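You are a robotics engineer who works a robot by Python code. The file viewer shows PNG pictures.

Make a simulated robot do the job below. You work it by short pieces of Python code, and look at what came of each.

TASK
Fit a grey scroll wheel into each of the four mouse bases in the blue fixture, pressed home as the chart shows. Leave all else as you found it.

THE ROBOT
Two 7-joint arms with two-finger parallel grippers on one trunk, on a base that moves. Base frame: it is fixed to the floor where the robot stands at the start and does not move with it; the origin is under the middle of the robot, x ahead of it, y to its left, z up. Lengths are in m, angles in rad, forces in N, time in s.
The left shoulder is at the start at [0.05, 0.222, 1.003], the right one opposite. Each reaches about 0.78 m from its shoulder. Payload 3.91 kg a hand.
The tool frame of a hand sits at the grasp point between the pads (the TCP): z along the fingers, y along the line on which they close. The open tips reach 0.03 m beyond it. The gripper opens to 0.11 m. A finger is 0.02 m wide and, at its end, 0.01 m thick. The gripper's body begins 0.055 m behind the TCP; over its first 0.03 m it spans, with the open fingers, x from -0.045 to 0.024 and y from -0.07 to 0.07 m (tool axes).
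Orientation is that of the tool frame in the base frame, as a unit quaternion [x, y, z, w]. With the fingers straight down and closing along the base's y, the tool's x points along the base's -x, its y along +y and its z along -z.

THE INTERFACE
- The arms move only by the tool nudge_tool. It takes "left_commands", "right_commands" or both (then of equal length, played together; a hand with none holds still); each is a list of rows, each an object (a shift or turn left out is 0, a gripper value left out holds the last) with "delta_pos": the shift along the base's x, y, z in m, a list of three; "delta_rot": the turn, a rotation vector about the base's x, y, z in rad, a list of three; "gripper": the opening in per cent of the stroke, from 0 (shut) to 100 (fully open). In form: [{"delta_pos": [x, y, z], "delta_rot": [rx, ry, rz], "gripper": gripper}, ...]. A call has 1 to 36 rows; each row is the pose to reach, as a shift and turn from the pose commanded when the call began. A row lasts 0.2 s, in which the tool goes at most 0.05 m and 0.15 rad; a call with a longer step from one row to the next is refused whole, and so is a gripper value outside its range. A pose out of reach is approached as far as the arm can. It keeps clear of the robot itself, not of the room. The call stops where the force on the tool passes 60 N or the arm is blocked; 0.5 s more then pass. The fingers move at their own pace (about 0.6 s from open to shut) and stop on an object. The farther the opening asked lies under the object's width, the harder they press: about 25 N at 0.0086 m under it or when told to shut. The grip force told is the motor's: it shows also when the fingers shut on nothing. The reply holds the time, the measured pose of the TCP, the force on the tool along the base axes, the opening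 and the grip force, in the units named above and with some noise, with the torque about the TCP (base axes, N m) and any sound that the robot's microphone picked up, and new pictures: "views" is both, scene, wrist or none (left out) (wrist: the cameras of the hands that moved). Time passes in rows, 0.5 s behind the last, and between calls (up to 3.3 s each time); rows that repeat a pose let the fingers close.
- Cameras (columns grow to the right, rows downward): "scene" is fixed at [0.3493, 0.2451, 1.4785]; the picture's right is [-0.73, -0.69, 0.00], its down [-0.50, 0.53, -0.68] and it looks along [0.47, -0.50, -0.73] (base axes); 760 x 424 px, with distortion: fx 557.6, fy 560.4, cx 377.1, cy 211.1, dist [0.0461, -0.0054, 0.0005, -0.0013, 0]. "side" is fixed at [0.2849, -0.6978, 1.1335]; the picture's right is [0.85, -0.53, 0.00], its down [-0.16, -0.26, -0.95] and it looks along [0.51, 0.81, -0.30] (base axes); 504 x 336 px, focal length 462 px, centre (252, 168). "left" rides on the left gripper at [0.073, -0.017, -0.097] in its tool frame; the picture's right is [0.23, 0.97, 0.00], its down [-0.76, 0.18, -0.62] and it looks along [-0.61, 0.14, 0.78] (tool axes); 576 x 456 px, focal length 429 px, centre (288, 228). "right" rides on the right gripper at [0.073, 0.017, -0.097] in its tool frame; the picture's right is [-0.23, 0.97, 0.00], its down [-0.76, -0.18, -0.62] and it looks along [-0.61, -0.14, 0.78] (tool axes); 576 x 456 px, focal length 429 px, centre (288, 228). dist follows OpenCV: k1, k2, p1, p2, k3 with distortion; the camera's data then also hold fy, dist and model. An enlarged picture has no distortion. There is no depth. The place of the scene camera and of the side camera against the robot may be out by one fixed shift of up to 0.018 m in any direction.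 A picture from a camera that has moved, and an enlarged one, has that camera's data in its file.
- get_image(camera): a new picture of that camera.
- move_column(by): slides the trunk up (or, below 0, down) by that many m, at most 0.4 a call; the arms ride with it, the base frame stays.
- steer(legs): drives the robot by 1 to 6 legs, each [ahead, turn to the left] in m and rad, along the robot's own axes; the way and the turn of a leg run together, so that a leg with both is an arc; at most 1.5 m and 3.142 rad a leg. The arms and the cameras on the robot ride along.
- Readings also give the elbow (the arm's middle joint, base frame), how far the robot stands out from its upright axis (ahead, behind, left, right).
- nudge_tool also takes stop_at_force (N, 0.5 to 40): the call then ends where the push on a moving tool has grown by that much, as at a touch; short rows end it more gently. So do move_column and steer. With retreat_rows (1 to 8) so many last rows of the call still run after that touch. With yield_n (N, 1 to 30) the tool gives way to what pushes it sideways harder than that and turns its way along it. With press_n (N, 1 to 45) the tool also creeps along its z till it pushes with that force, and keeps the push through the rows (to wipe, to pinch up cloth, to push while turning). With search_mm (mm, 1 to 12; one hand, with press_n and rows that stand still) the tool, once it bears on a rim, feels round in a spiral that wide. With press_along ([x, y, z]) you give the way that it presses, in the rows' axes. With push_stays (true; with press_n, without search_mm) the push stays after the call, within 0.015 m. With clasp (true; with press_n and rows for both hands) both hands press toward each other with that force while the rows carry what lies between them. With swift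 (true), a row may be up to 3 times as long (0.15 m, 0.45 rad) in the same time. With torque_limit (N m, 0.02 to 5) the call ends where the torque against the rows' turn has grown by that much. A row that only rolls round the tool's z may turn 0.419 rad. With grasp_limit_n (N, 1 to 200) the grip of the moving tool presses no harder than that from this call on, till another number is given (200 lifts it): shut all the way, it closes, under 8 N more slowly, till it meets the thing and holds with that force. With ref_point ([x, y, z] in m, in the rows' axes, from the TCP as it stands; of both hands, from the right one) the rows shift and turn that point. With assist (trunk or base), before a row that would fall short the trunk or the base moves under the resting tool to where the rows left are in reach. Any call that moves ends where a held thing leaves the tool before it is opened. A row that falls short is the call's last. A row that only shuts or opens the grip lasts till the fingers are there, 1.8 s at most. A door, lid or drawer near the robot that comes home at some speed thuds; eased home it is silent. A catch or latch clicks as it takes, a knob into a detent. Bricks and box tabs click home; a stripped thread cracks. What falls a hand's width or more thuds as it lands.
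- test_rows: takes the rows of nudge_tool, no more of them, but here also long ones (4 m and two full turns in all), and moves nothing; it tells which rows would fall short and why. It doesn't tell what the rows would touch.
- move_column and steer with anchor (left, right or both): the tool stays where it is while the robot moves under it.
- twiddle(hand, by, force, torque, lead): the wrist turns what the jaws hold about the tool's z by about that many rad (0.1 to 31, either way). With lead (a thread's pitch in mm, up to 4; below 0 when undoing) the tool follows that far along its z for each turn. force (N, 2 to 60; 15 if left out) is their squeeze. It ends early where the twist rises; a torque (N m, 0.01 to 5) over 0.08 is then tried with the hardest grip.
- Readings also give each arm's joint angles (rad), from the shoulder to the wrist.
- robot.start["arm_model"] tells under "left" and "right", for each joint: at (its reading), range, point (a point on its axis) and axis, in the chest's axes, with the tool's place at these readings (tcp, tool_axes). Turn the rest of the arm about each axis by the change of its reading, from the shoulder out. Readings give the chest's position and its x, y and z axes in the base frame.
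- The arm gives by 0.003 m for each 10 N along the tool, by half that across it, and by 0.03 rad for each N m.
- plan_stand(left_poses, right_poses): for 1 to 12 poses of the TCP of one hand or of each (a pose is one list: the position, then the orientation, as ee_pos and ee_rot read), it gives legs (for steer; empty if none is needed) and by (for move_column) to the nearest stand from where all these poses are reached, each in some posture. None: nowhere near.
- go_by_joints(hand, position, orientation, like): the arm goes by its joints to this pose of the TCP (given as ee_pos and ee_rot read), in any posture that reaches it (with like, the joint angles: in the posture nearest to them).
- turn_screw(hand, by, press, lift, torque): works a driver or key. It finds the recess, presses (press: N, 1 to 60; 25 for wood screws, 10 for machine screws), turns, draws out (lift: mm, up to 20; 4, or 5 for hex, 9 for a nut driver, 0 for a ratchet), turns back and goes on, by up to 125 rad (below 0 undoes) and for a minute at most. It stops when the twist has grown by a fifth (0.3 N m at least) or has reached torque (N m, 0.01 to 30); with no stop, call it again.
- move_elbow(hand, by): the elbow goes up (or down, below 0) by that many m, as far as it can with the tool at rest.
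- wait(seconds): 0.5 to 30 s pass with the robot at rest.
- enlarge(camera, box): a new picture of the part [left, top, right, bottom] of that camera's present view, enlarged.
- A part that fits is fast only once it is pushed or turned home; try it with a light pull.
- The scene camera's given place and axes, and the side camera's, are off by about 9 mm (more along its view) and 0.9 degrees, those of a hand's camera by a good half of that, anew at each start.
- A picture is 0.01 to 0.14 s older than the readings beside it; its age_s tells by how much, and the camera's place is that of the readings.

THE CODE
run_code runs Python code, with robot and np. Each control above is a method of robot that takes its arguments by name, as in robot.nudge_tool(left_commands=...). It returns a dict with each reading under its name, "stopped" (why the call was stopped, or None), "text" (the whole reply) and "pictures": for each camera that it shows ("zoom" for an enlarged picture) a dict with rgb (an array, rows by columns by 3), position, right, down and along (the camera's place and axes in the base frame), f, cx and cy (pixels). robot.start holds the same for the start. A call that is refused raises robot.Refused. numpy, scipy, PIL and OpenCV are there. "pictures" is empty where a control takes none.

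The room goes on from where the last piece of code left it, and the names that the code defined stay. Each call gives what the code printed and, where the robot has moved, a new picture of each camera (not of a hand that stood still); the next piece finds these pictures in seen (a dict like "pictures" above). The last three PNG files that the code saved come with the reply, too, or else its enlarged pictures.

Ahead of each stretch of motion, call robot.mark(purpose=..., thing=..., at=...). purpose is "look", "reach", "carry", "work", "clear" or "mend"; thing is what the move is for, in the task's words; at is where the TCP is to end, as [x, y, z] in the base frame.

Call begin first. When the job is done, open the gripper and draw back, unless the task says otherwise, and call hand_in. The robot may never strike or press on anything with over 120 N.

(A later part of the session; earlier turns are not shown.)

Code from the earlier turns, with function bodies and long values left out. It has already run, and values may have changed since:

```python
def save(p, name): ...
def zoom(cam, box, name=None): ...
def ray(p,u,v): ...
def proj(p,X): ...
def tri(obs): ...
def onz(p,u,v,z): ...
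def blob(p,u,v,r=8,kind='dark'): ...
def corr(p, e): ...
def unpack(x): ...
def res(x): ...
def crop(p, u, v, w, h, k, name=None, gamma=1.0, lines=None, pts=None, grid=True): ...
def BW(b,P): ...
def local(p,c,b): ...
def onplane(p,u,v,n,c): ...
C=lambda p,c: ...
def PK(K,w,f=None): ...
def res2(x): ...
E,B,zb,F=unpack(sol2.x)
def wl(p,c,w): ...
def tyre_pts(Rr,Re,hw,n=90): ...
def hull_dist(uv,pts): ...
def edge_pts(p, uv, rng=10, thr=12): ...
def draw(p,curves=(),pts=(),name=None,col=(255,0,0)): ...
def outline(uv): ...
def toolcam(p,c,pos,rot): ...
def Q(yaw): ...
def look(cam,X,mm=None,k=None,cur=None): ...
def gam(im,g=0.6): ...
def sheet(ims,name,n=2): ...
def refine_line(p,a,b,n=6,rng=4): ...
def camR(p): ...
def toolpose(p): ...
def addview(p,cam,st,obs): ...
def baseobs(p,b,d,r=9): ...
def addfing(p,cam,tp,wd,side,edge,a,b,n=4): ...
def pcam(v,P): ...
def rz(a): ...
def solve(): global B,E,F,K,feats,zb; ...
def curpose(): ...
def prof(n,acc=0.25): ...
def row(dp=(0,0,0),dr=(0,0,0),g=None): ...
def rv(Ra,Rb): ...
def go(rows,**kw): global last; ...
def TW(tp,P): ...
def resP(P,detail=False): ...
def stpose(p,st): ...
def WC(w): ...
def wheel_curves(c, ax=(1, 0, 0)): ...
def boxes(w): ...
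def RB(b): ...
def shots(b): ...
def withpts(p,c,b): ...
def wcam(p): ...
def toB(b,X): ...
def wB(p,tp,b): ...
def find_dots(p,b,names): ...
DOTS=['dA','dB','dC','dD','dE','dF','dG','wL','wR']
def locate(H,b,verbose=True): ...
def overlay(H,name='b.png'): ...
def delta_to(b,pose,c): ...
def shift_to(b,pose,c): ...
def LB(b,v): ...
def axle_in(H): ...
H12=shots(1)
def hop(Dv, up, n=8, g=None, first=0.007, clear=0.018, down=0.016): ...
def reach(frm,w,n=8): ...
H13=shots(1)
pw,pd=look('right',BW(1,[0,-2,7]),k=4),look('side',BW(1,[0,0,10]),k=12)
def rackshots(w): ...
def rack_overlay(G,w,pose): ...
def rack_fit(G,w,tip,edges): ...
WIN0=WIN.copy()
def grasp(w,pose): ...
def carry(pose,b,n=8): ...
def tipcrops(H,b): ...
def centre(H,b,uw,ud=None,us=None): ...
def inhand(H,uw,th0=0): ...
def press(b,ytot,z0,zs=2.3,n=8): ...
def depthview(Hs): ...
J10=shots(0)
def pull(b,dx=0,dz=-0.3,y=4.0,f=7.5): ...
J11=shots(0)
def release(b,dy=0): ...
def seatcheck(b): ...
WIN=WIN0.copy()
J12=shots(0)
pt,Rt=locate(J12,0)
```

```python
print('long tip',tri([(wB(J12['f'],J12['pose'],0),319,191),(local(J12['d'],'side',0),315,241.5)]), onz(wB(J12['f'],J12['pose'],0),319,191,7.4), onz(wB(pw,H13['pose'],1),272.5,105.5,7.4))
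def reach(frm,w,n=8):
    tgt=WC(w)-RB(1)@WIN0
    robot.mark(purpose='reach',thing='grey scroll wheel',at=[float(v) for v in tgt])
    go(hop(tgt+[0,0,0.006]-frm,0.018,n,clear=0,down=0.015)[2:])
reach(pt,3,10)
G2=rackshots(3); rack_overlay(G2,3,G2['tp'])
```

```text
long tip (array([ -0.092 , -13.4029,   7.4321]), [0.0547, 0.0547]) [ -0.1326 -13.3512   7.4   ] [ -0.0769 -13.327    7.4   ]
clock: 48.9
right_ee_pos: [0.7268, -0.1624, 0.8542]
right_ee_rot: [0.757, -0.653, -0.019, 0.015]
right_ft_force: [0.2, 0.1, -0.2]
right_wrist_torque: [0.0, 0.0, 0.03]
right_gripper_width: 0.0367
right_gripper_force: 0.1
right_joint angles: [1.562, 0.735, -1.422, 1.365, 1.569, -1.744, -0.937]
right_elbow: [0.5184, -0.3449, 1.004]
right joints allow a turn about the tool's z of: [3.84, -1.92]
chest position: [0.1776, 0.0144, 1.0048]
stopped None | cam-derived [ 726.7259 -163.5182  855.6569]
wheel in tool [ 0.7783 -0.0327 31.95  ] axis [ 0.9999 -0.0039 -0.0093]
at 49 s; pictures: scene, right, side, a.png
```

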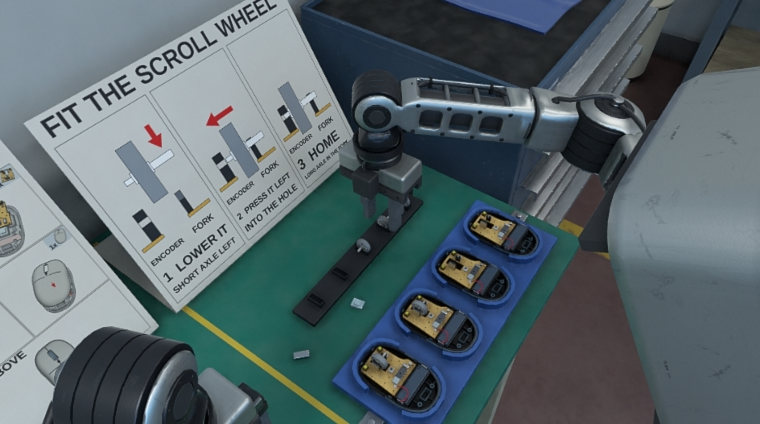

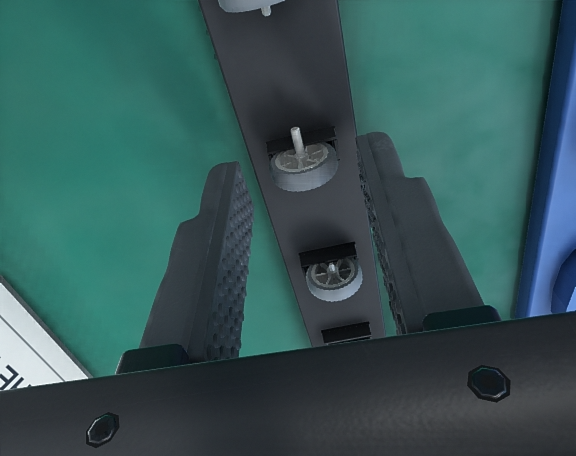

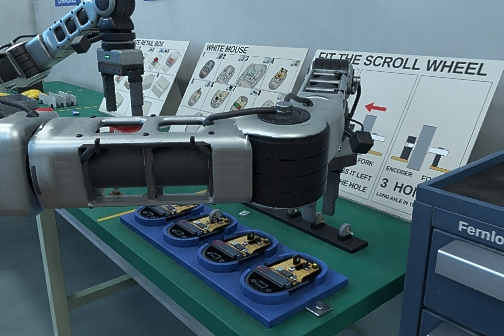

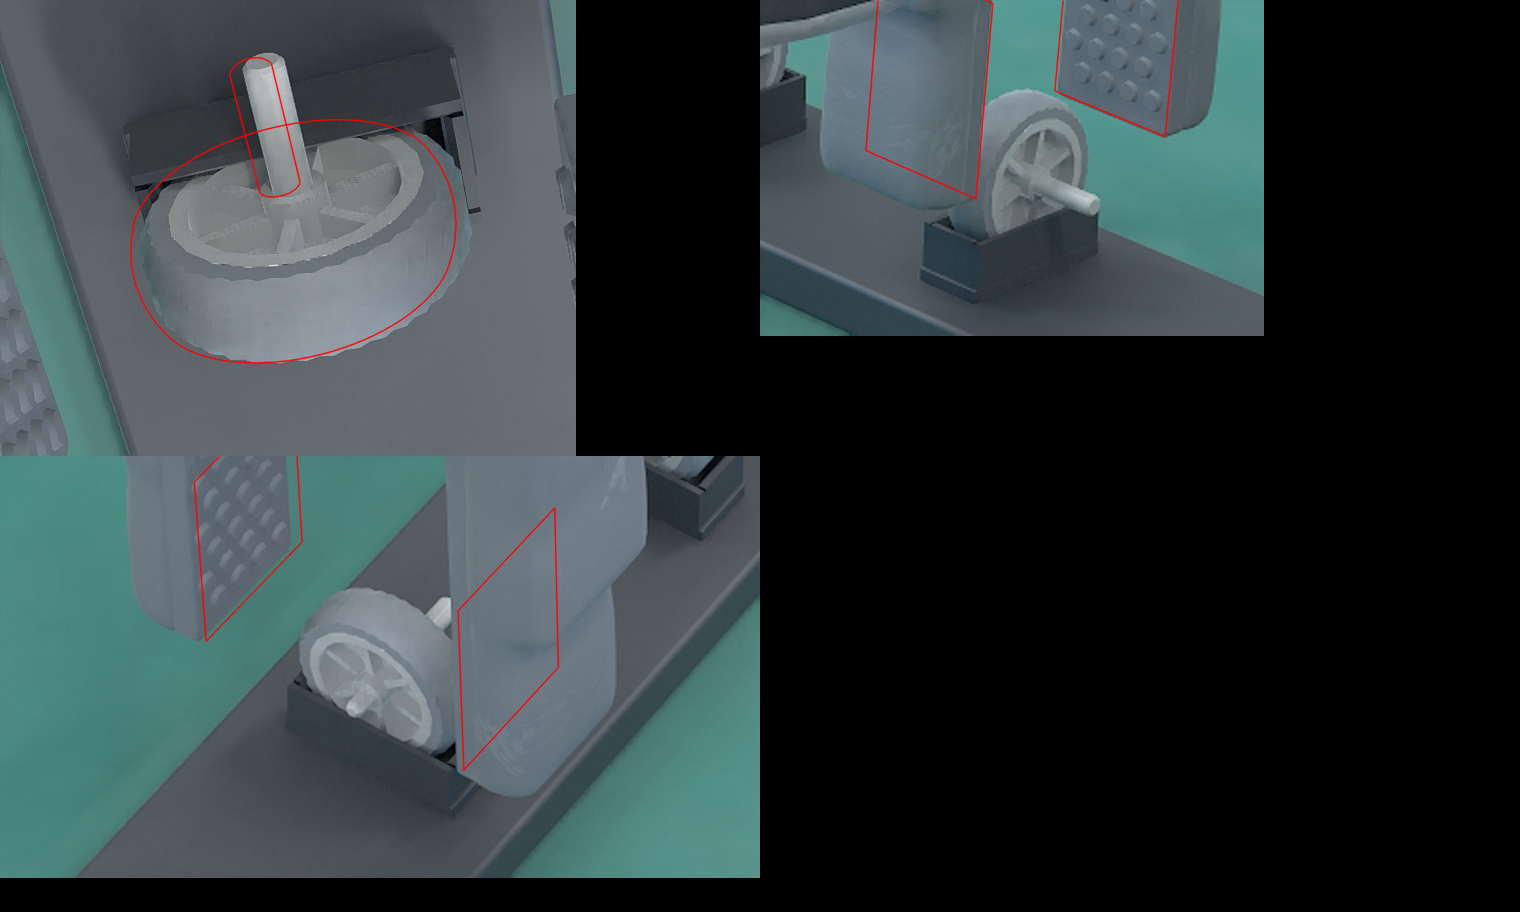

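```python
pose=rack_fit(G2,3,(263,61),[('d',-1,'tip',0,(305,95),(400,133)),('d',-1,'far',-1,(307,5),(299,80)),('s',-1,'tip',0,(203,180),(289,91))])
rack_overlay(G2,3,pose)
def grasp(w,pose):
    D=WC(w)-pose[1]@WIN0-pose[0]-[0,0,0.0001]; print(D*1000)
    go([row(D*[0.8,0.8,0.55],g=33),row(D,g=31),row(D,g=24),row(D,g=0)])
    return pose[0]+D,pose[1]
pose=grasp(3,pose)
G3=rackshots(3); rack_overlay(G3,3,pose)
```

```text
[-0.4 -0.2 -0.2 -0.  -0.4  0.3  0.3  0.6  0.3  0.2  0.2  0.6  0.6 -0.8]
wheel in tool [ 1.5138  0.9983 30.7677] axis [ 0.9999 -0.0039 -0.0093]
[-1.2771 -0.4497 -5.8628]
clock: 50.1
right_ee_pos: [0.725, -0.1619, 0.8482]
right_ee_rot: [0.757, -0.653, -0.018, 0.015]
right_ft_force: [0.3, 0.5, 0.2]
right_mean force: [0.2, 0.28, 0.16]
right_wrist_torque: [0.02, -0.03, -0.02]
right_gripper_width: 0.0215
right_gripper_force: 25.3
right_joint angles: [1.548, 0.742, -1.422, 1.384, 1.566, -1.731, -0.929]
right_elbow: [0.5155, -0.3453, 1.0041]
right joints allow a turn about the tool's z of: [3.84, -1.92]
chest position: [0.1776, 0.0144, 1.0048]
stopped None | cam-derived [ 723.9099 -162.5466  849.2582]
wheel in tool [ 1.1991 -0.0452 24.8501] axis [ 0.9999 -0.0039 -0.0093]
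at 50 s; pictures: scene, right, side, a.png
```

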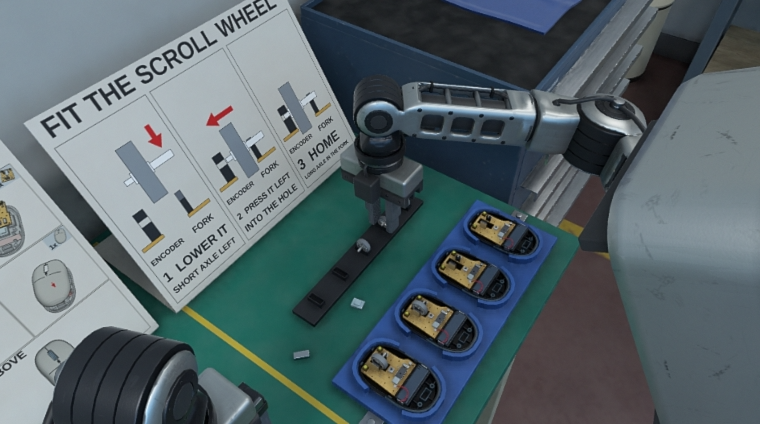

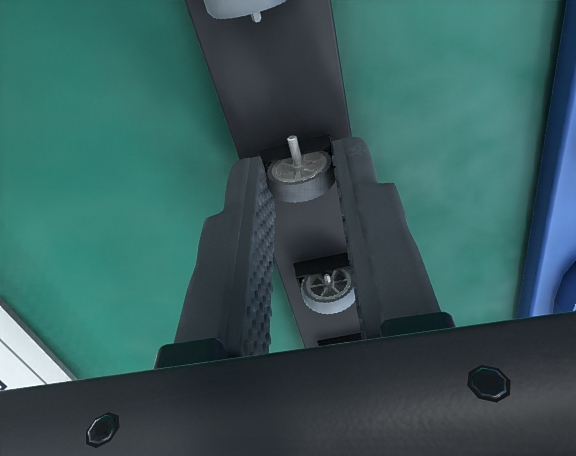

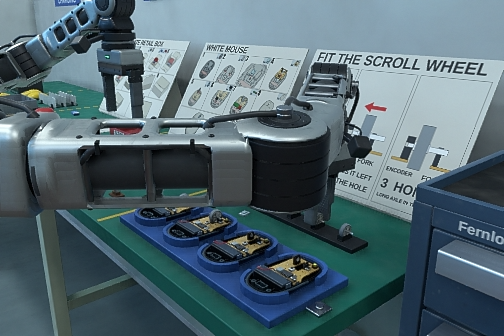

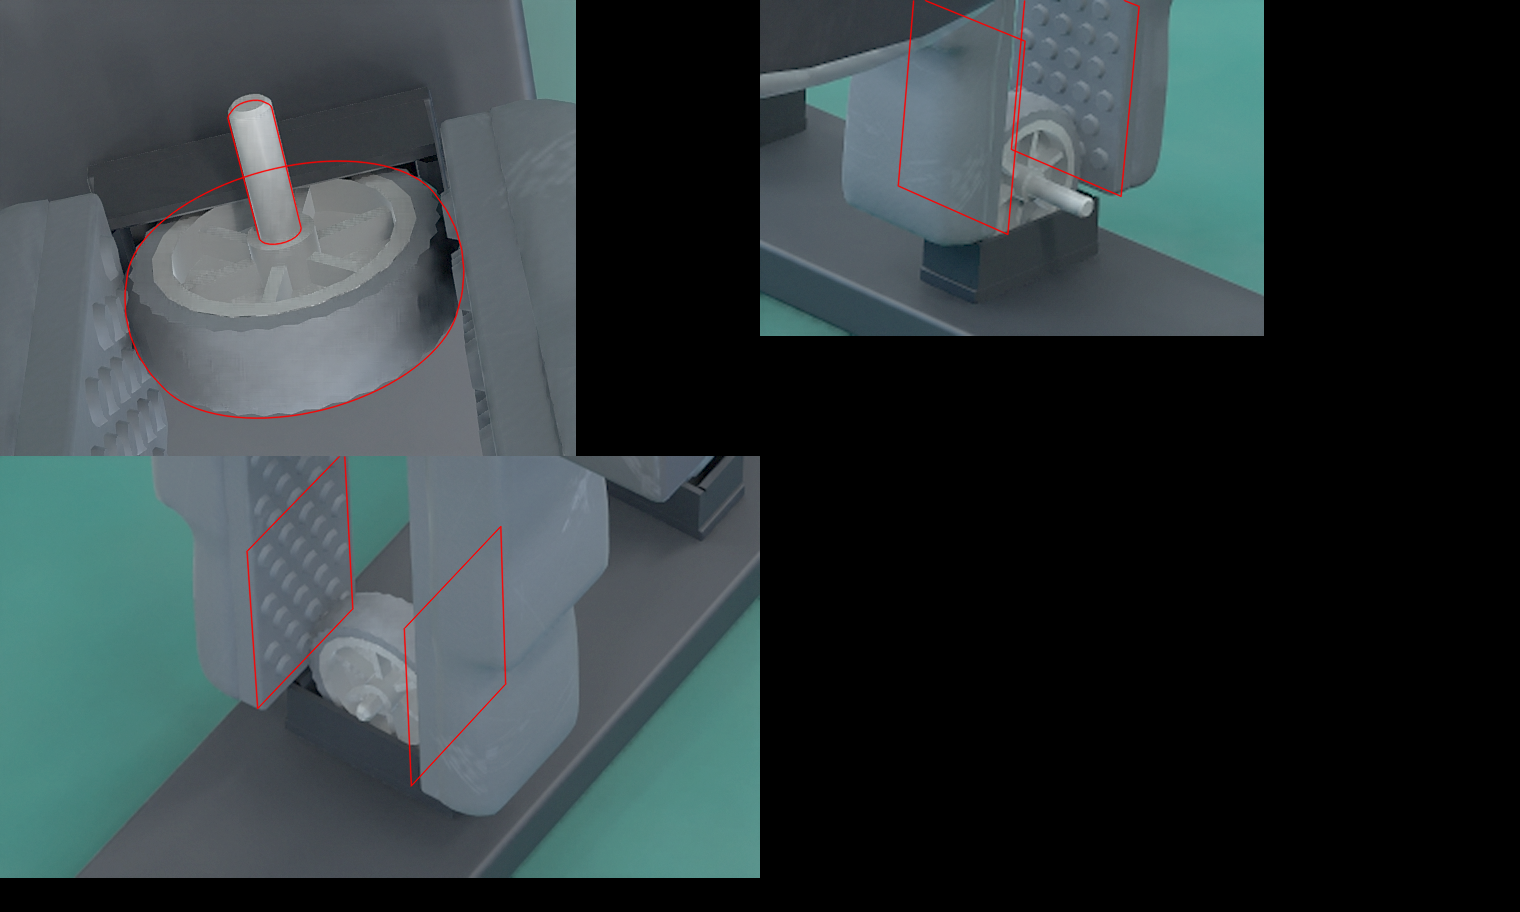

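```python
def carry(pose,b,n=8):
    robot.mark(purpose='carry',thing='grey scroll wheel',at=[float(v) for v in BW(b,[0.1,-3.1,7.4])-RB(b)@WIN0])
    go(hop(BW(b,[1.3,-2.8,24.0])-pose[1]@WIN0-pose[0],0.018,n,first=0.004,clear=0.013,down=0.010))
carry(pose,2)
WIN=WIN0+[0.0002,0,0]
L1=shots(2); locate(L1,2); overlay(L1); tipcrops(L1,2)
```

```text
clock: 52.8
right_ee_pos: [0.5938, -0.1763, 0.8744]
right_ee_rot: [0.757, -0.653, -0.019, 0.015]
right_ft_force: [0.1, 0.2, 0.0]
right_wrist_torque: [-0.01, 0.0, -0.02]
right_gripper_width: 0.0215
right_gripper_force: 24.9
right_joint angles: [1.604, 1.045, -1.388, 1.998, 1.721, -1.777, -0.599]
right_elbow: [0.461, -0.4191, 1.0083]
right joints allow a turn about the tool's z of: [3.491, -2.269]
chest position: [0.1767, 0.0132, 0.9989]
stopped None | cam-derived [ 593.0811 -175.2542  874.6272]
[(2, 'dA'), (2, 'dB'), (2, 'dA'), (2, 'dB'), (2, 'dC'), (2, 'dG'), (2, 'wR'), (1, 'dA')] res [-0.3  0.1  0.   0.2 -0.2 -0.1  0.   0.1  0.2  0.1  0.3 -0.   0.3 -0.6 -0.3 -0.2  0.6 -0.5 -0.3 -0.4 -0.1 -0.5]
wheel centre in base [-1.3781 -1.5873 24.1863] rot err [-0.0079  0.0044  0.0022]
at 53 s; pictures: scene, right, side, b.png, a.png
```

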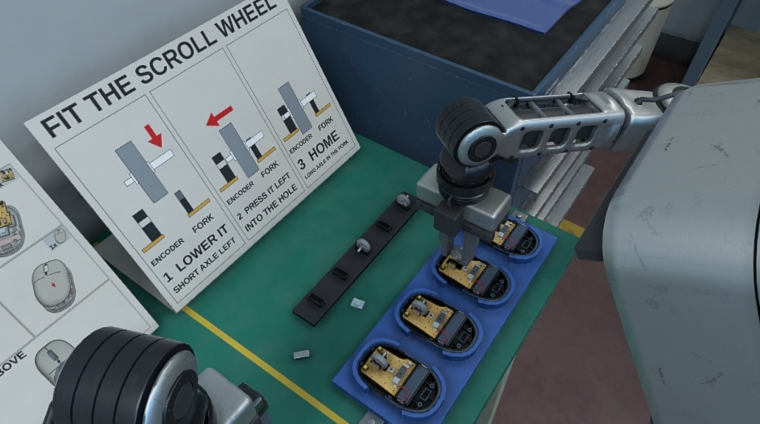

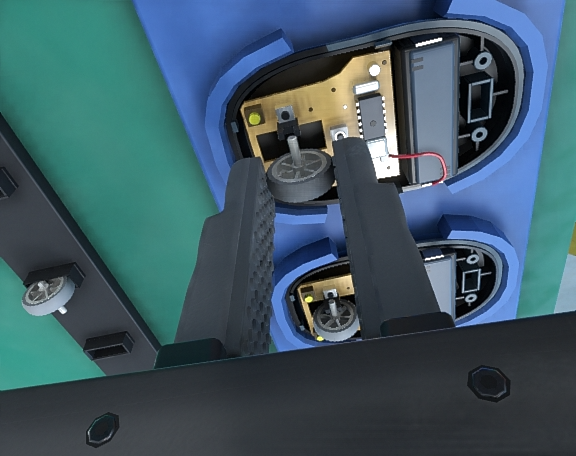

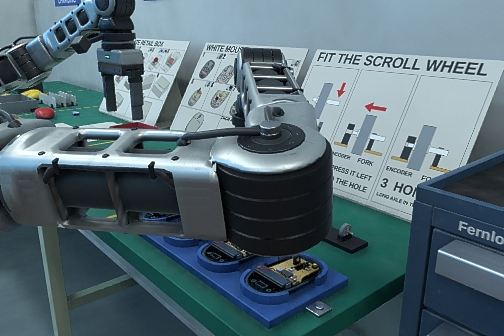

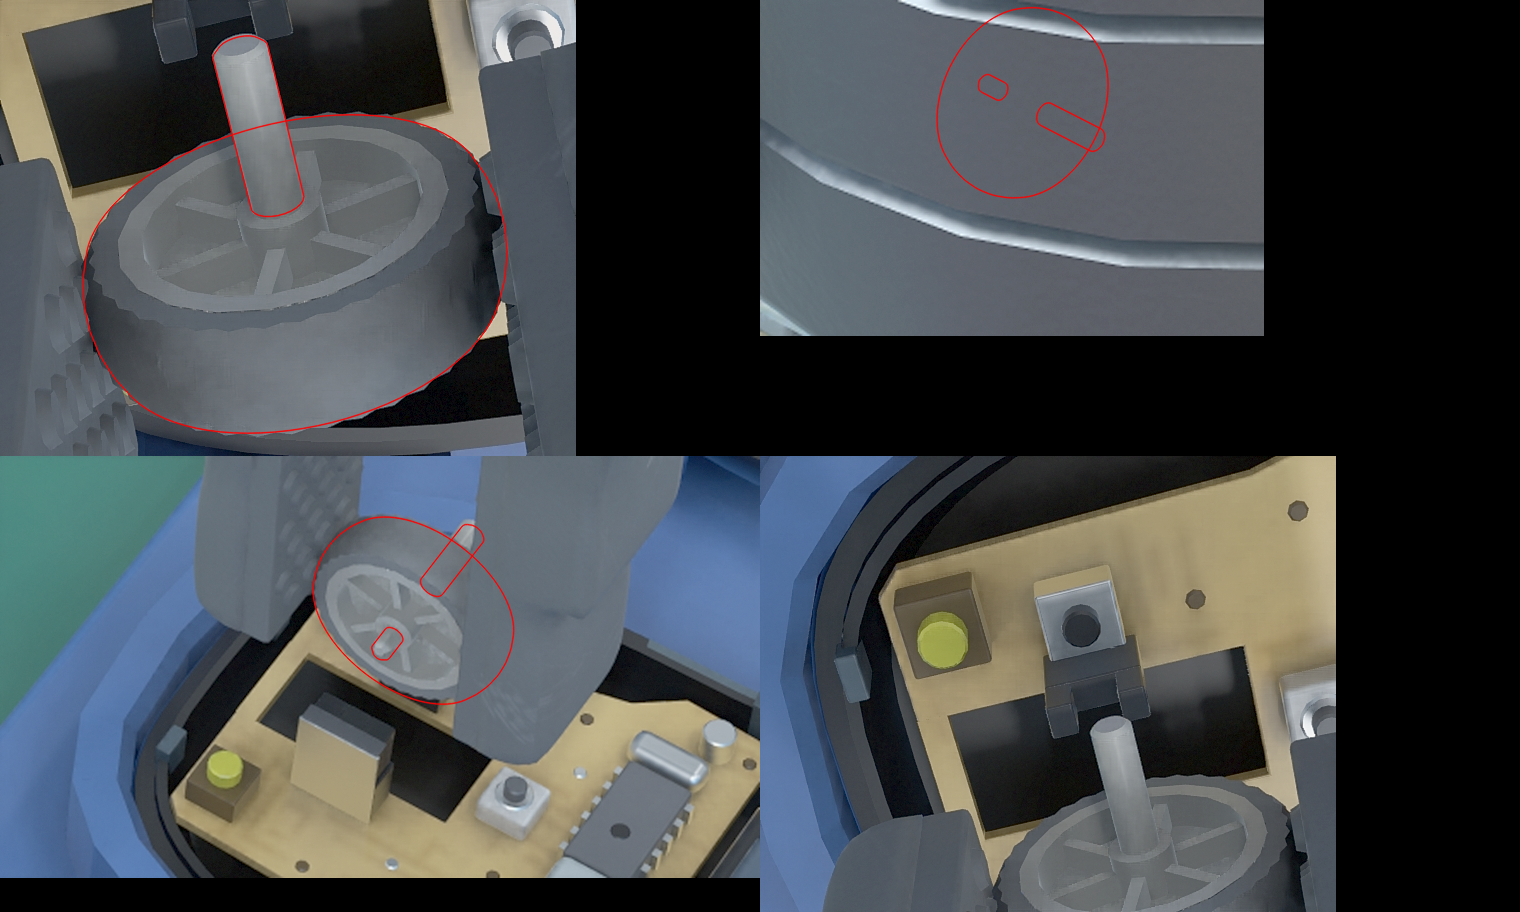

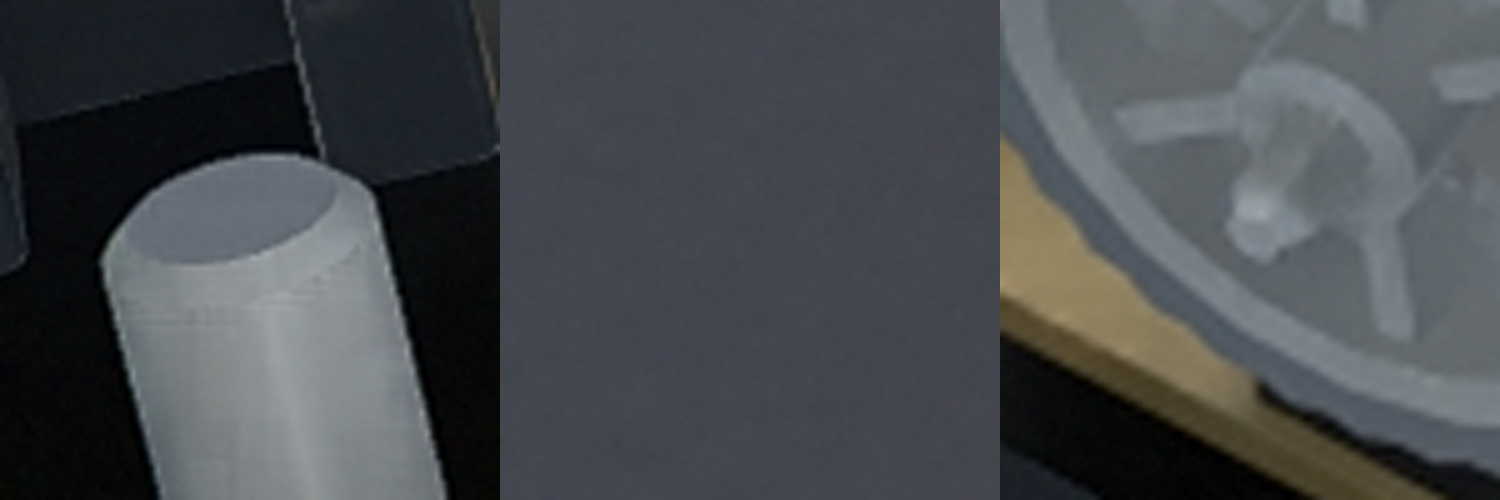

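```python
UW=(230,209)
X=centre(L1,2,UW,None,(254,239)); x_,_=inhand(L1,UW)
WIN=np.array([1.45,-0.06,24.85])/1000
D=LB(2,np.array([0.07,-3.1,13.4])-X); print(D*1000)
go([row(D*[min(1,s*1.6),min(1,s*1.6),s]) for s in(0.35,0.75,1)],stop_at_force=3)
L2=shots(2); locate(L2,2); overlay(L2); tipcrops(L2,2)
```

```text
pair (array([-1.2764, -1.7802, 24.2428]), [0.0792, 0.0792])
centre [-1.2764 -1.7802 24.2428] [0.0792, 0.0792] in tool [ 1.5922 -0.1492 24.8872] axis [-0.0022 -1.     -0.0079]
in hand [ 1.9133 -0.027  24.1032  0.003   0.0025]
[  1.5265  -1.1065 -10.8428]
clock: 53.9
right_ee_pos: [0.5959, -0.1766, 0.8625]
right_ee_rot: [0.757, -0.653, -0.018, 0.015]
right_ft_force: [0.5, 0.2, 0.5]
right_wrist_torque: [-0.01, 0.03, -0.02]
right_gripper_width: 0.0215
right_gripper_force: 24.2
right_joint angles: [1.58, 1.052, -1.398, 2.0, 1.695, -1.754, -0.607]
right_elbow: [0.4576, -0.4191, 1.0001]
right joints allow a turn about the tool's z of: [3.491, -2.269]
chest position: [0.1767, 0.0132, 0.9989]
stopped None | cam-derived [ 596.9622 -177.1148  862.8834]
[(2, 'dA'), (2, 'dB'), (2, 'wL'), (2, 'dA'), (2, 'dB'), (2, 'dC'), (2, 'dG'), (2, 'wL'), (2, 'wR')] res [-0.5 -0.1 -0.1  0.3 -0.2 -0.6 -0.2 -0.1  0.1  0.4  0.4  0.3  0.3  0.4  0.3 -0.3  0.4 -0.4 -0.7 -0.1 -0.3 -0.3  0.4 -0.2]
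wheel centre in base [ 0.3234 -3.0859 12.6573] rot err [-0.0075  0.0049  0.0027]
at 54 s; pictures: scene, right, side, b.png, a.png
```

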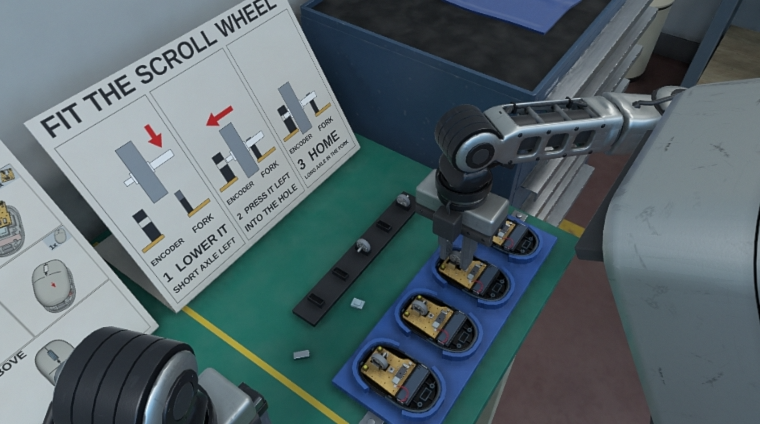

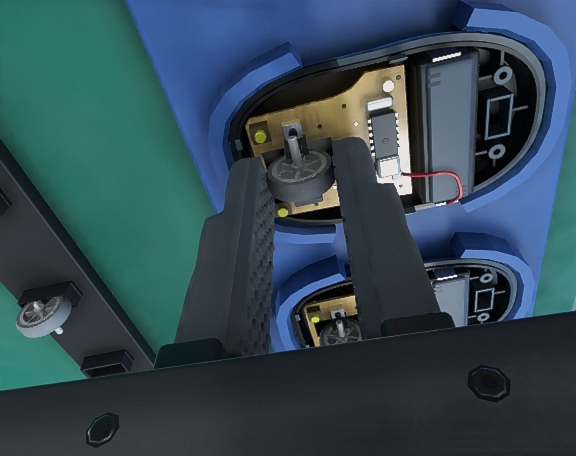

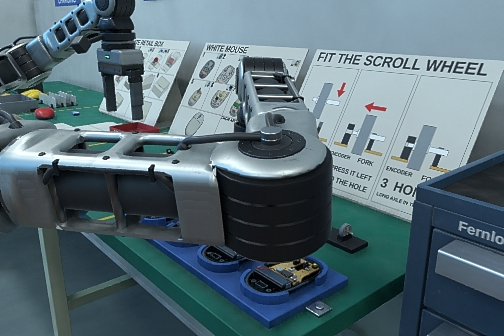

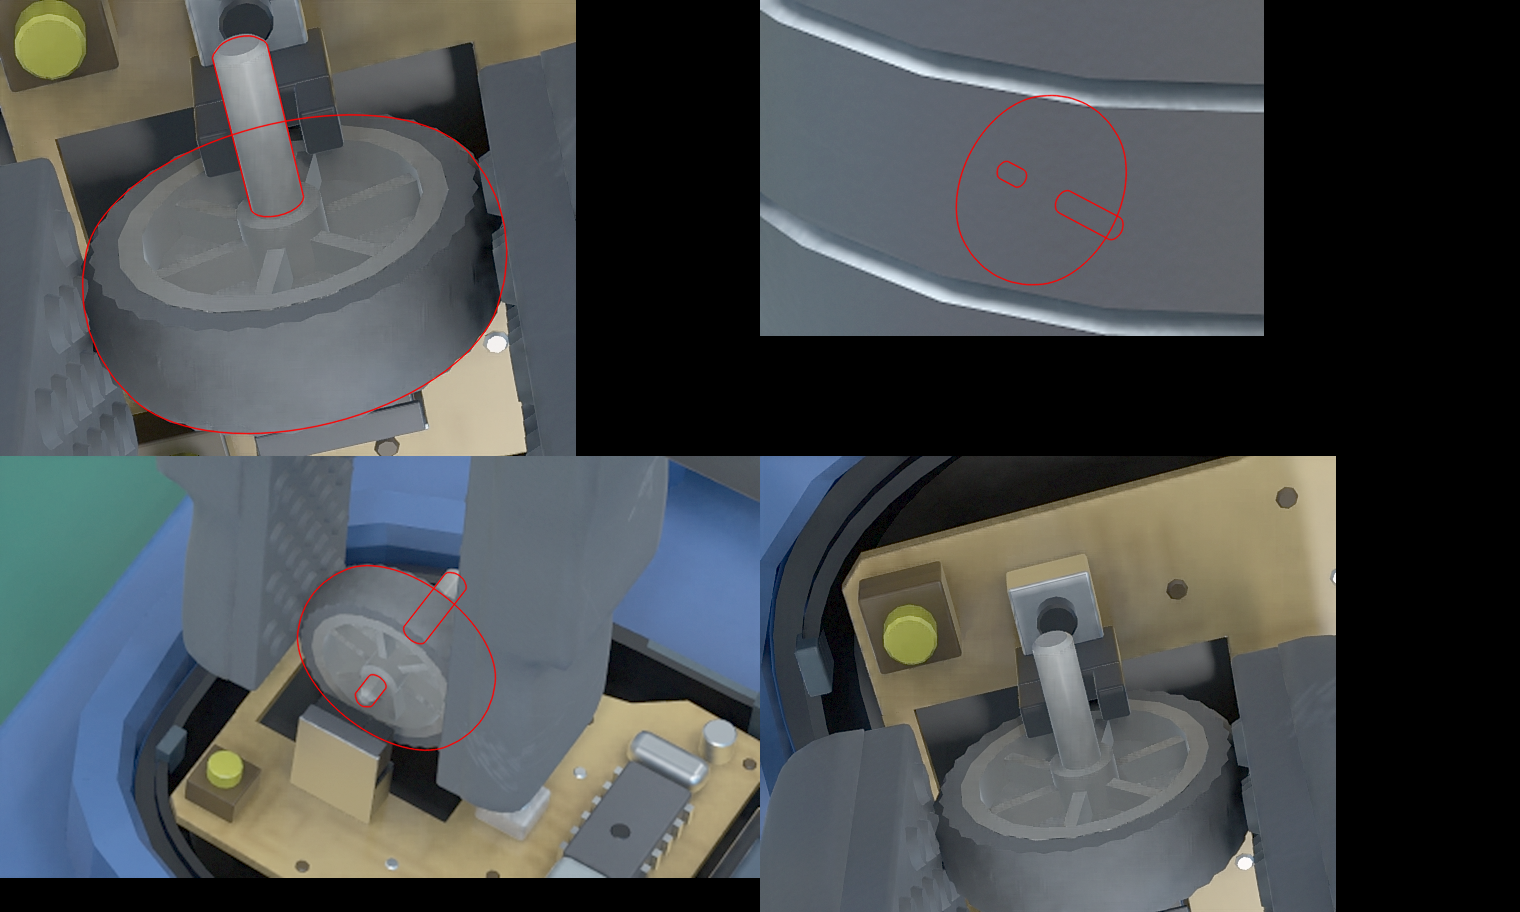

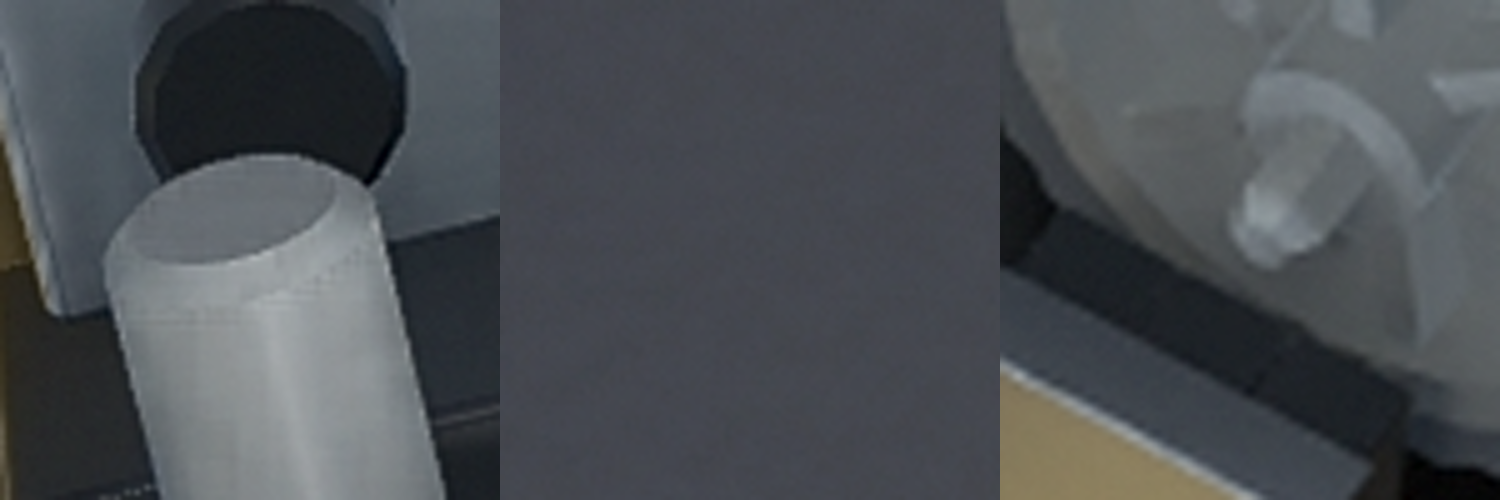

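```python
X=centre(L2,2,UW,None,(257,246))
D=LB(2,np.array([0.0,-3.1,7.6])-X); print(D*1000)
go([row(D*[min(1,s*3),min(1,s*3),s]) for s in(0.3,0.6,0.85,1)],stop_at_force=2.5)
L3=shots(2); locate(L3,2); overlay(L3)
```

```text
pair (array([ 0.3325, -3.2492, 12.614 ]), [0.0005, 0.0005])
centre [ 0.3325 -3.2492 12.614 ] [0.0005, 0.0005] in tool [ 1.6137 -0.0715 24.8916] axis [-0.0027 -1.     -0.0075]
[-0.3509  0.0985 -5.014 ]
clock: 55.0
right_ee_pos: [0.5953, -0.1762, 0.8556]
right_ee_rot: [0.757, -0.653, -0.019, 0.015]
right_ft_force: [0.6, -0.3, -0.3]
right_wrist_torque: [0.01, -0.03, 0.01]
right_gripper_width: 0.0215
right_gripper_force: 25.6
right_joint angles: [1.569, 1.054, -1.401, 2.004, 1.684, -1.744, -0.609]
right_elbow: [0.459, -0.4191, 1.0013]
right joints allow a turn about the tool's z of: [3.491, -2.269]
chest position: [0.1767, 0.0132, 0.9989]
stopped None | cam-derived [ 595.8101 -176.5696  857.339 ]
[(2, 'dA'), (2, 'dB'), (2, 'wL'), (2, 'dA'), (2, 'dB'), (2, 'dC'), (2, 'dG'), (2, 'wL'), (2, 'wR')] res [-0.6 -0.1 -0.2  0.5 -0.4 -0.3 -0.  -0.5 -0.   0.3  0.4  0.3  0.4  0.6  0.5 -0.9  0.5 -0.2 -0.1 -0.4 -0.1 -0.3  0.4 -0.4]
wheel centre in base [-0.0213 -3.0402  7.3085] rot err [-0.007   0.0038  0.0022]
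at 55 s; pictures: scene, right, side, b.png
```

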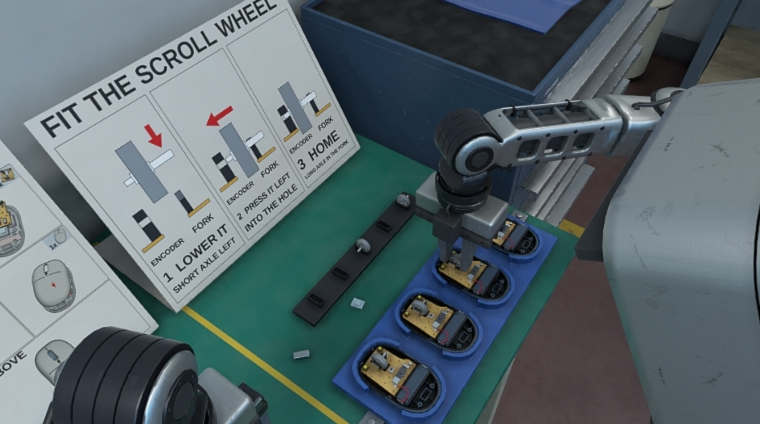

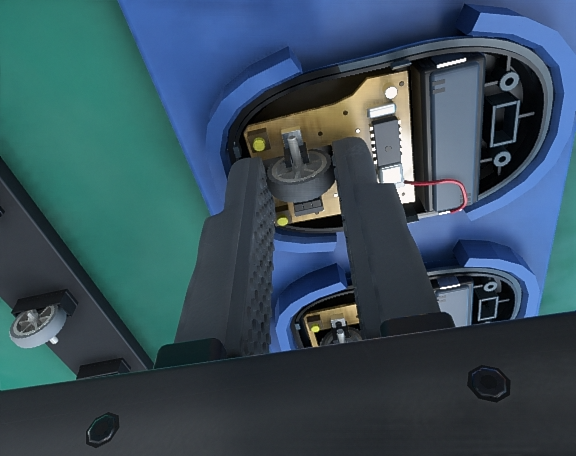

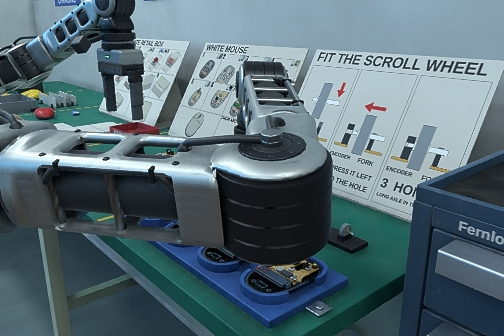

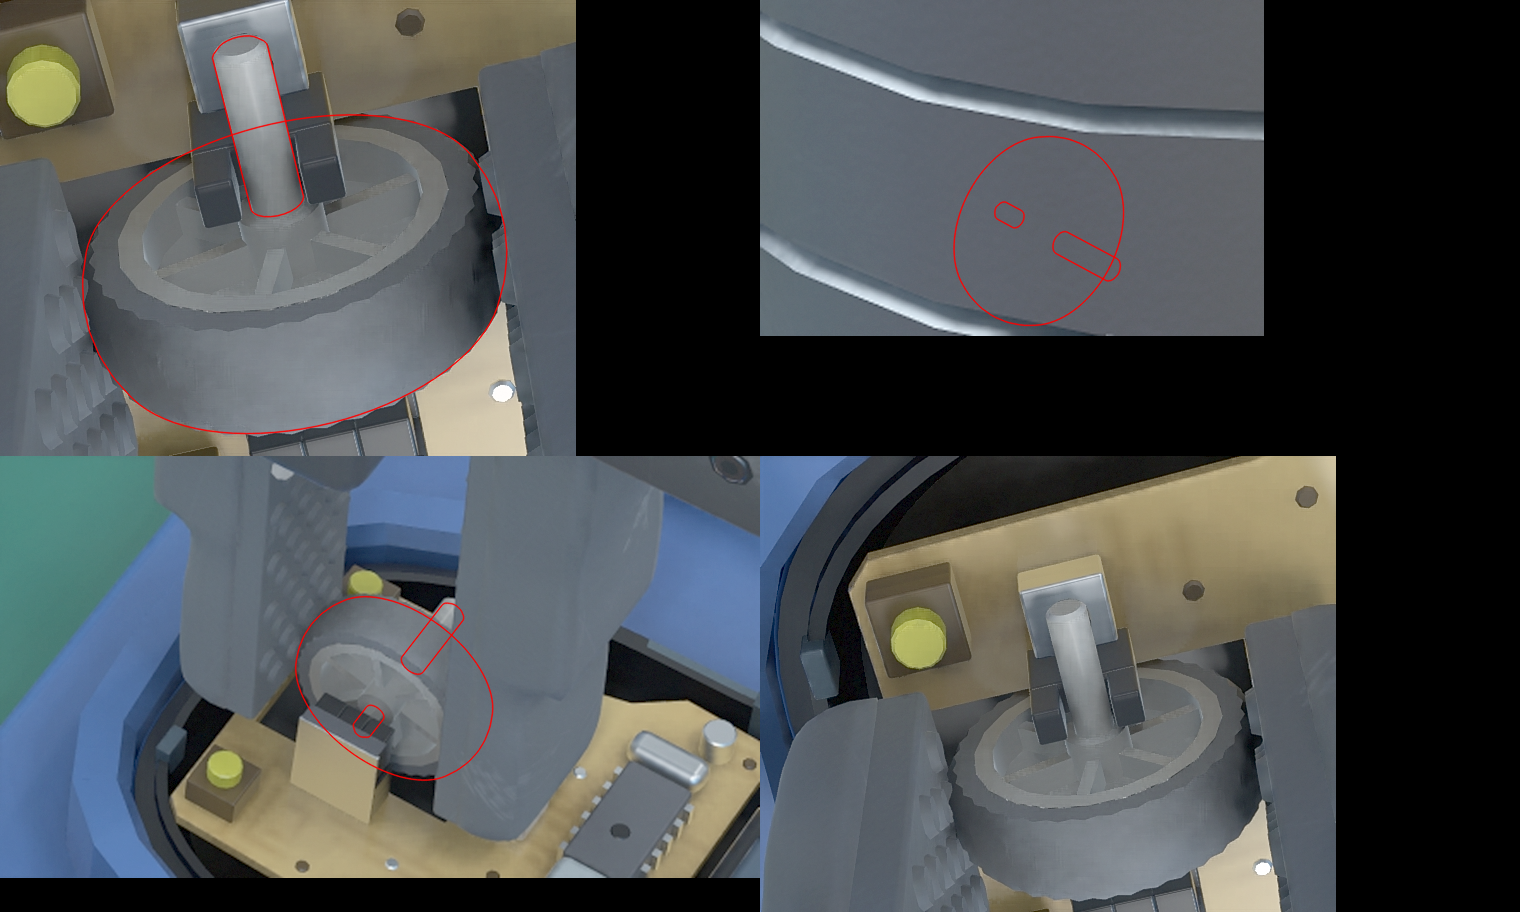

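```python
robot.mark(purpose='work',thing='grey scroll wheel',at=[float(v) for v in BW(2,[0.1,0.5,7.4])-RB(2)@WIN])
r=go([row(LB(2,v)) for v in([0.05,0.7,-0.15],[0.05,1.4,-0.2],[0.05,2.1,-0.2],[0.05,2.6,-0.2])],stop_at_force=5)
L4=shots(2); pt,Rt=locate(L4,2)
Hs=[H12,L4]
if not r['stopped'] and toB(2,pt+Rt@WIN)[1]>-1.5:
    go([row(LB(2,[0,i*1.0,-0.35*i])) for i in range(1,6)],stop_at_force=17)
    L5=shots(2); locate(L5,2); Hs.append(L5)
overlay(Hs[-1])
sheet([crop(H['w'],280,150,200,240,3,None,0.6)['rgb'] for H in Hs],'a.png',3)
```

```text
clock: 56.0
right_ee_pos: [0.5963, -0.1756, 0.8573]
right_ee_rot: [0.757, -0.653, -0.018, 0.015]
right_ft_force: [0.1, 0.2, 0.1]
right_wrist_torque: [0.03, -0.01, 0.0]
right_gripper_width: 0.0215
right_gripper_force: 25.4
right_joint angles: [1.569, 1.051, -1.401, 2.004, 1.684, -1.744, -0.604]
right_elbow: [0.4595, -0.4203, 1.0047]
right joints allow a turn about the tool's z of: [3.491, -2.269]
chest position: [0.1767, 0.0132, 0.9989]
stopped None | cam-derived [ 596.3208 -174.7535  857.7531]
[(2, 'dA'), (2, 'dB'), (2, 'wL'), (2, 'dA'), (2, 'dB'), (2, 'dC'), (2, 'dG'), (2, 'wR')] res [-0.5 -0.2 -0.1  0.4  0.3 -1.2 -0.3 -0.1 -0.1  0.   0.4  0.2  0.1  0.8  0.2 -0.1 -0.4 -0.7 -0.4 -0.3  0.4 -0.1]
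wheel centre in base [ 0.2254 -1.6842  7.37  ] rot err [-0.0071  0.0049  0.0019]
at 56 s; pictures: scene, side, b.png, a.png
```

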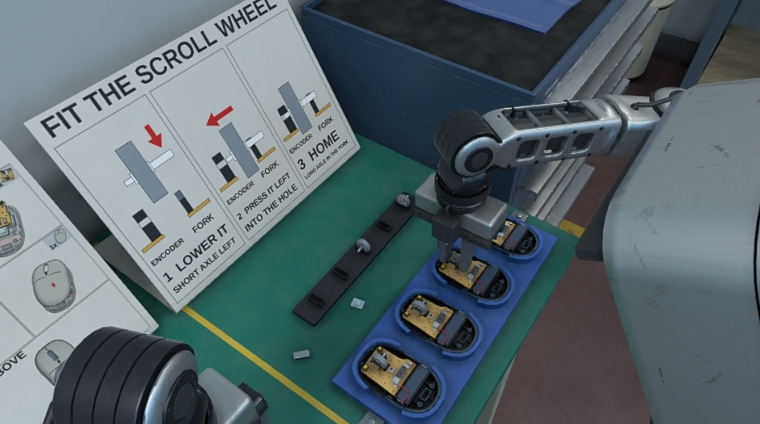

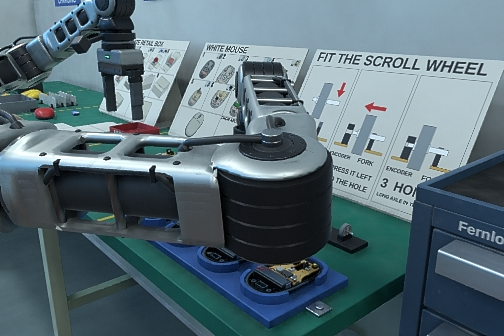

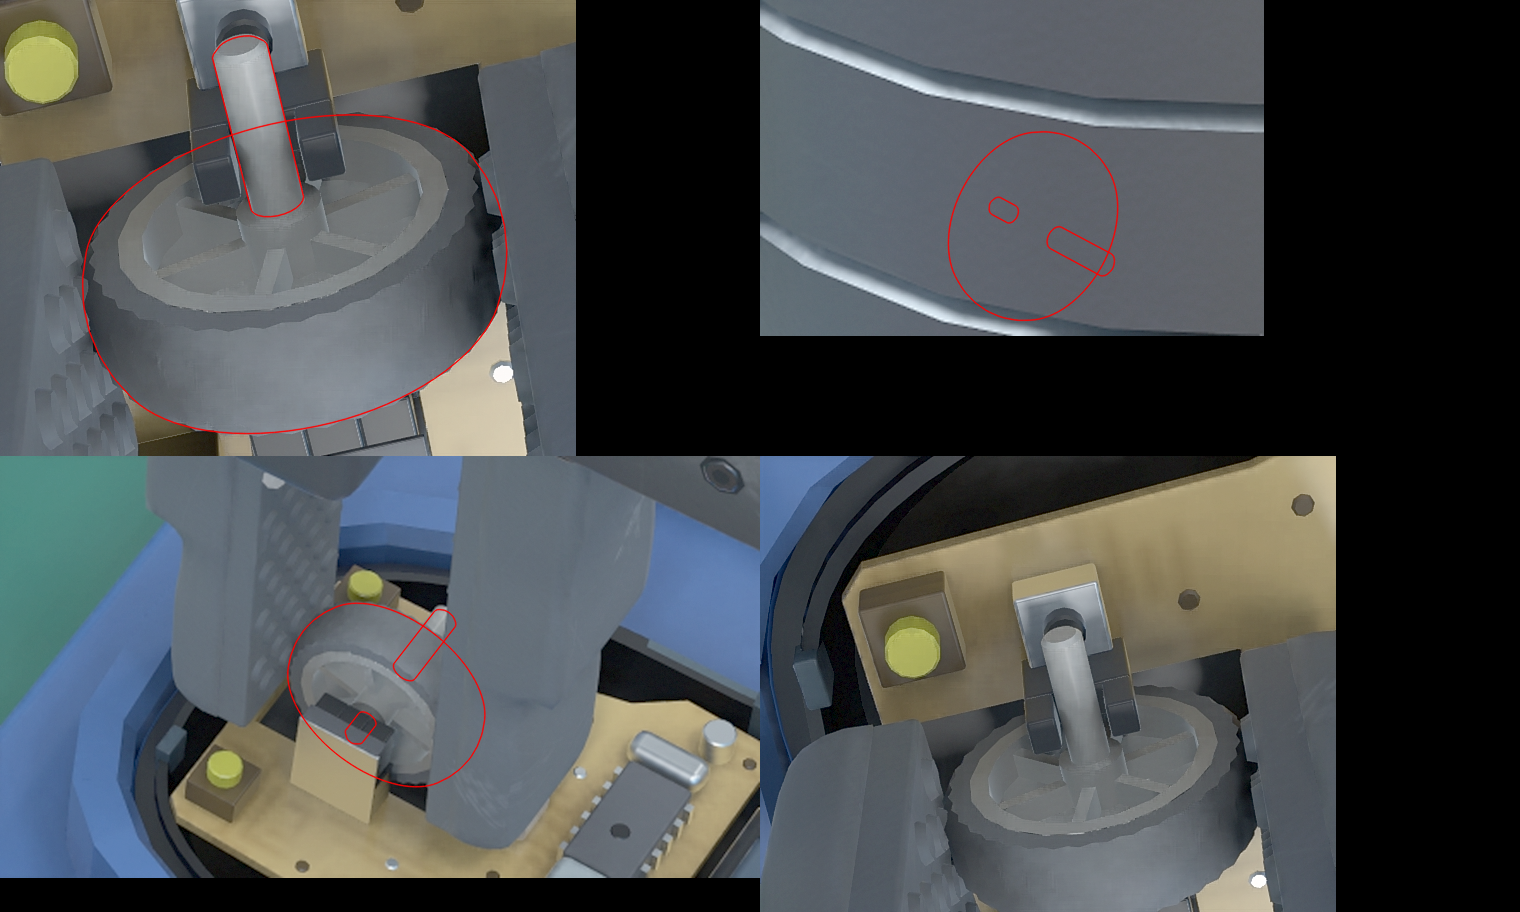

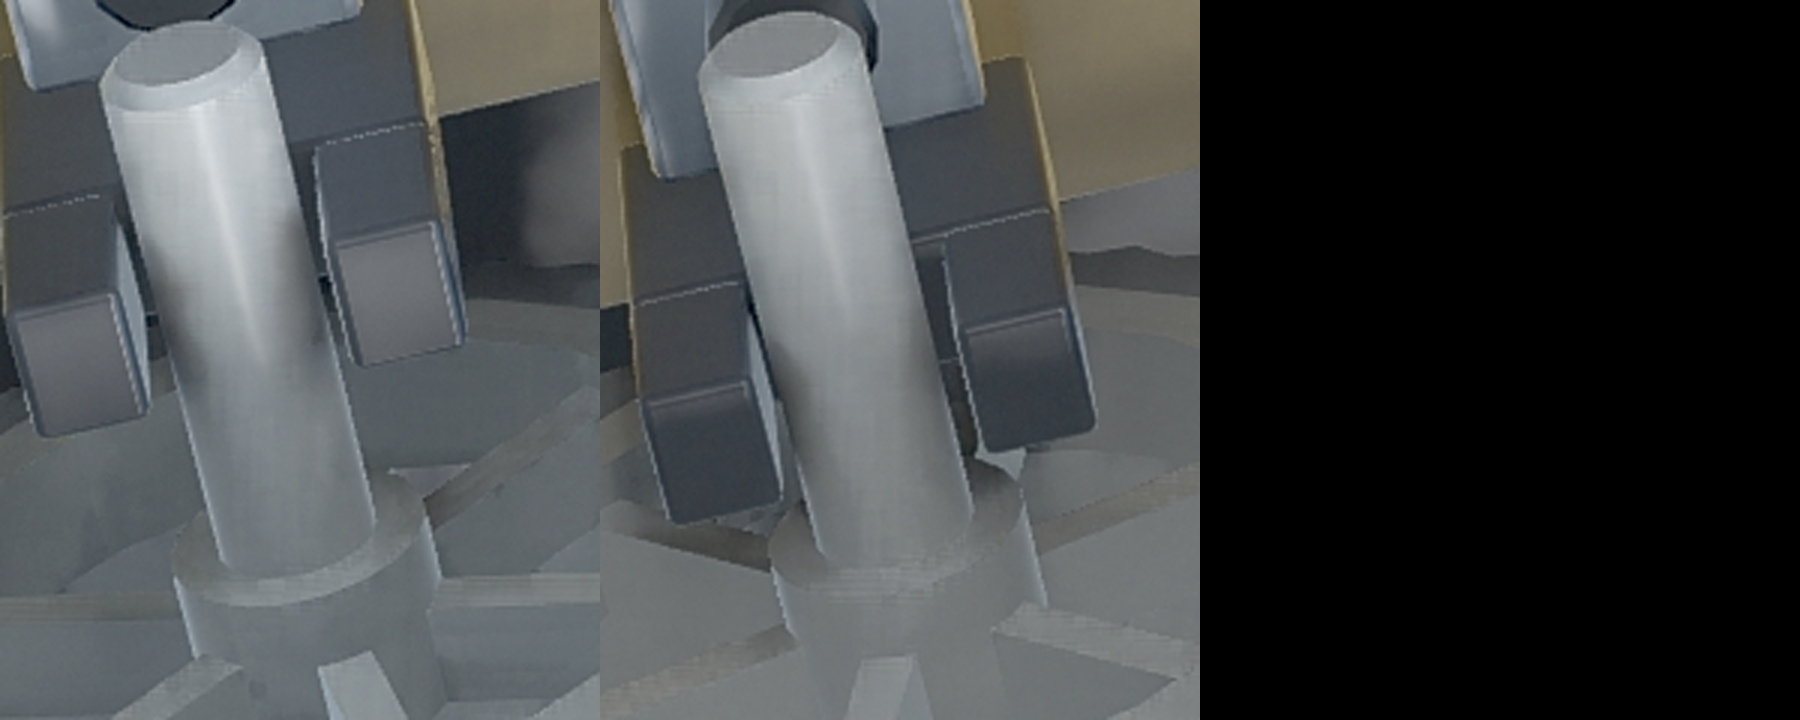

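```python
go([row(LB(2,[-0.03*i,i*1.0,-0.33*max(0,i-0.7)])) for i in range(1,7)],stop_at_force=17)
L5=shots(2); locate(L5,2); overlay(L5)
sheet([crop(H['w'],280,150,200,240,3,None,0.6)['rgb'] for H in (H12,L5)],'a.png',2)
```

```text
clock: 57.4
right_ee_pos: [0.5959, -0.1721, 0.857]
right_ee_rot: [0.755, -0.655, -0.016, 0.021]
right_ft_force: [-1.0, -8.9, 3.1]
right_wrist_torque: [-0.27, 0.04, 0.04]
right_gripper_width: 0.0215
right_gripper_force: 25.2
right_joint angles: [1.569, 1.033, -1.403, 2.002, 1.681, -1.754, -0.586]
right_elbow: [0.4619, -0.4184, 1.0004]
right joints allow a turn about the tool's z of: [3.491, -2.269]
chest position: [0.1766, 0.0132, 0.9988]
stopped None | cam-derived [ 594.7066 -173.3724  858.8341]
[(2, 'dA'), (2, 'wL'), (2, 'dA'), (2, 'dB'), (2, 'dC'), (2, 'dG'), (2, 'wL'), (2, 'wR')] res [ 0.6 -0.7  0.4  0.5  0.3 -0.8 -0.1 -0.3 -2.2  0.4 -0.7  2.  -0.2  0.6  0.2 -0.5  0.4 -0.6 -0.9  0.6  0.1 -0.7]
wheel centre in base [ 0.1537 -0.194   7.767 ] rot err [0.0036 0.0014 0.0084]
at 57 s; pictures: scene, side, b.png, a.png
```

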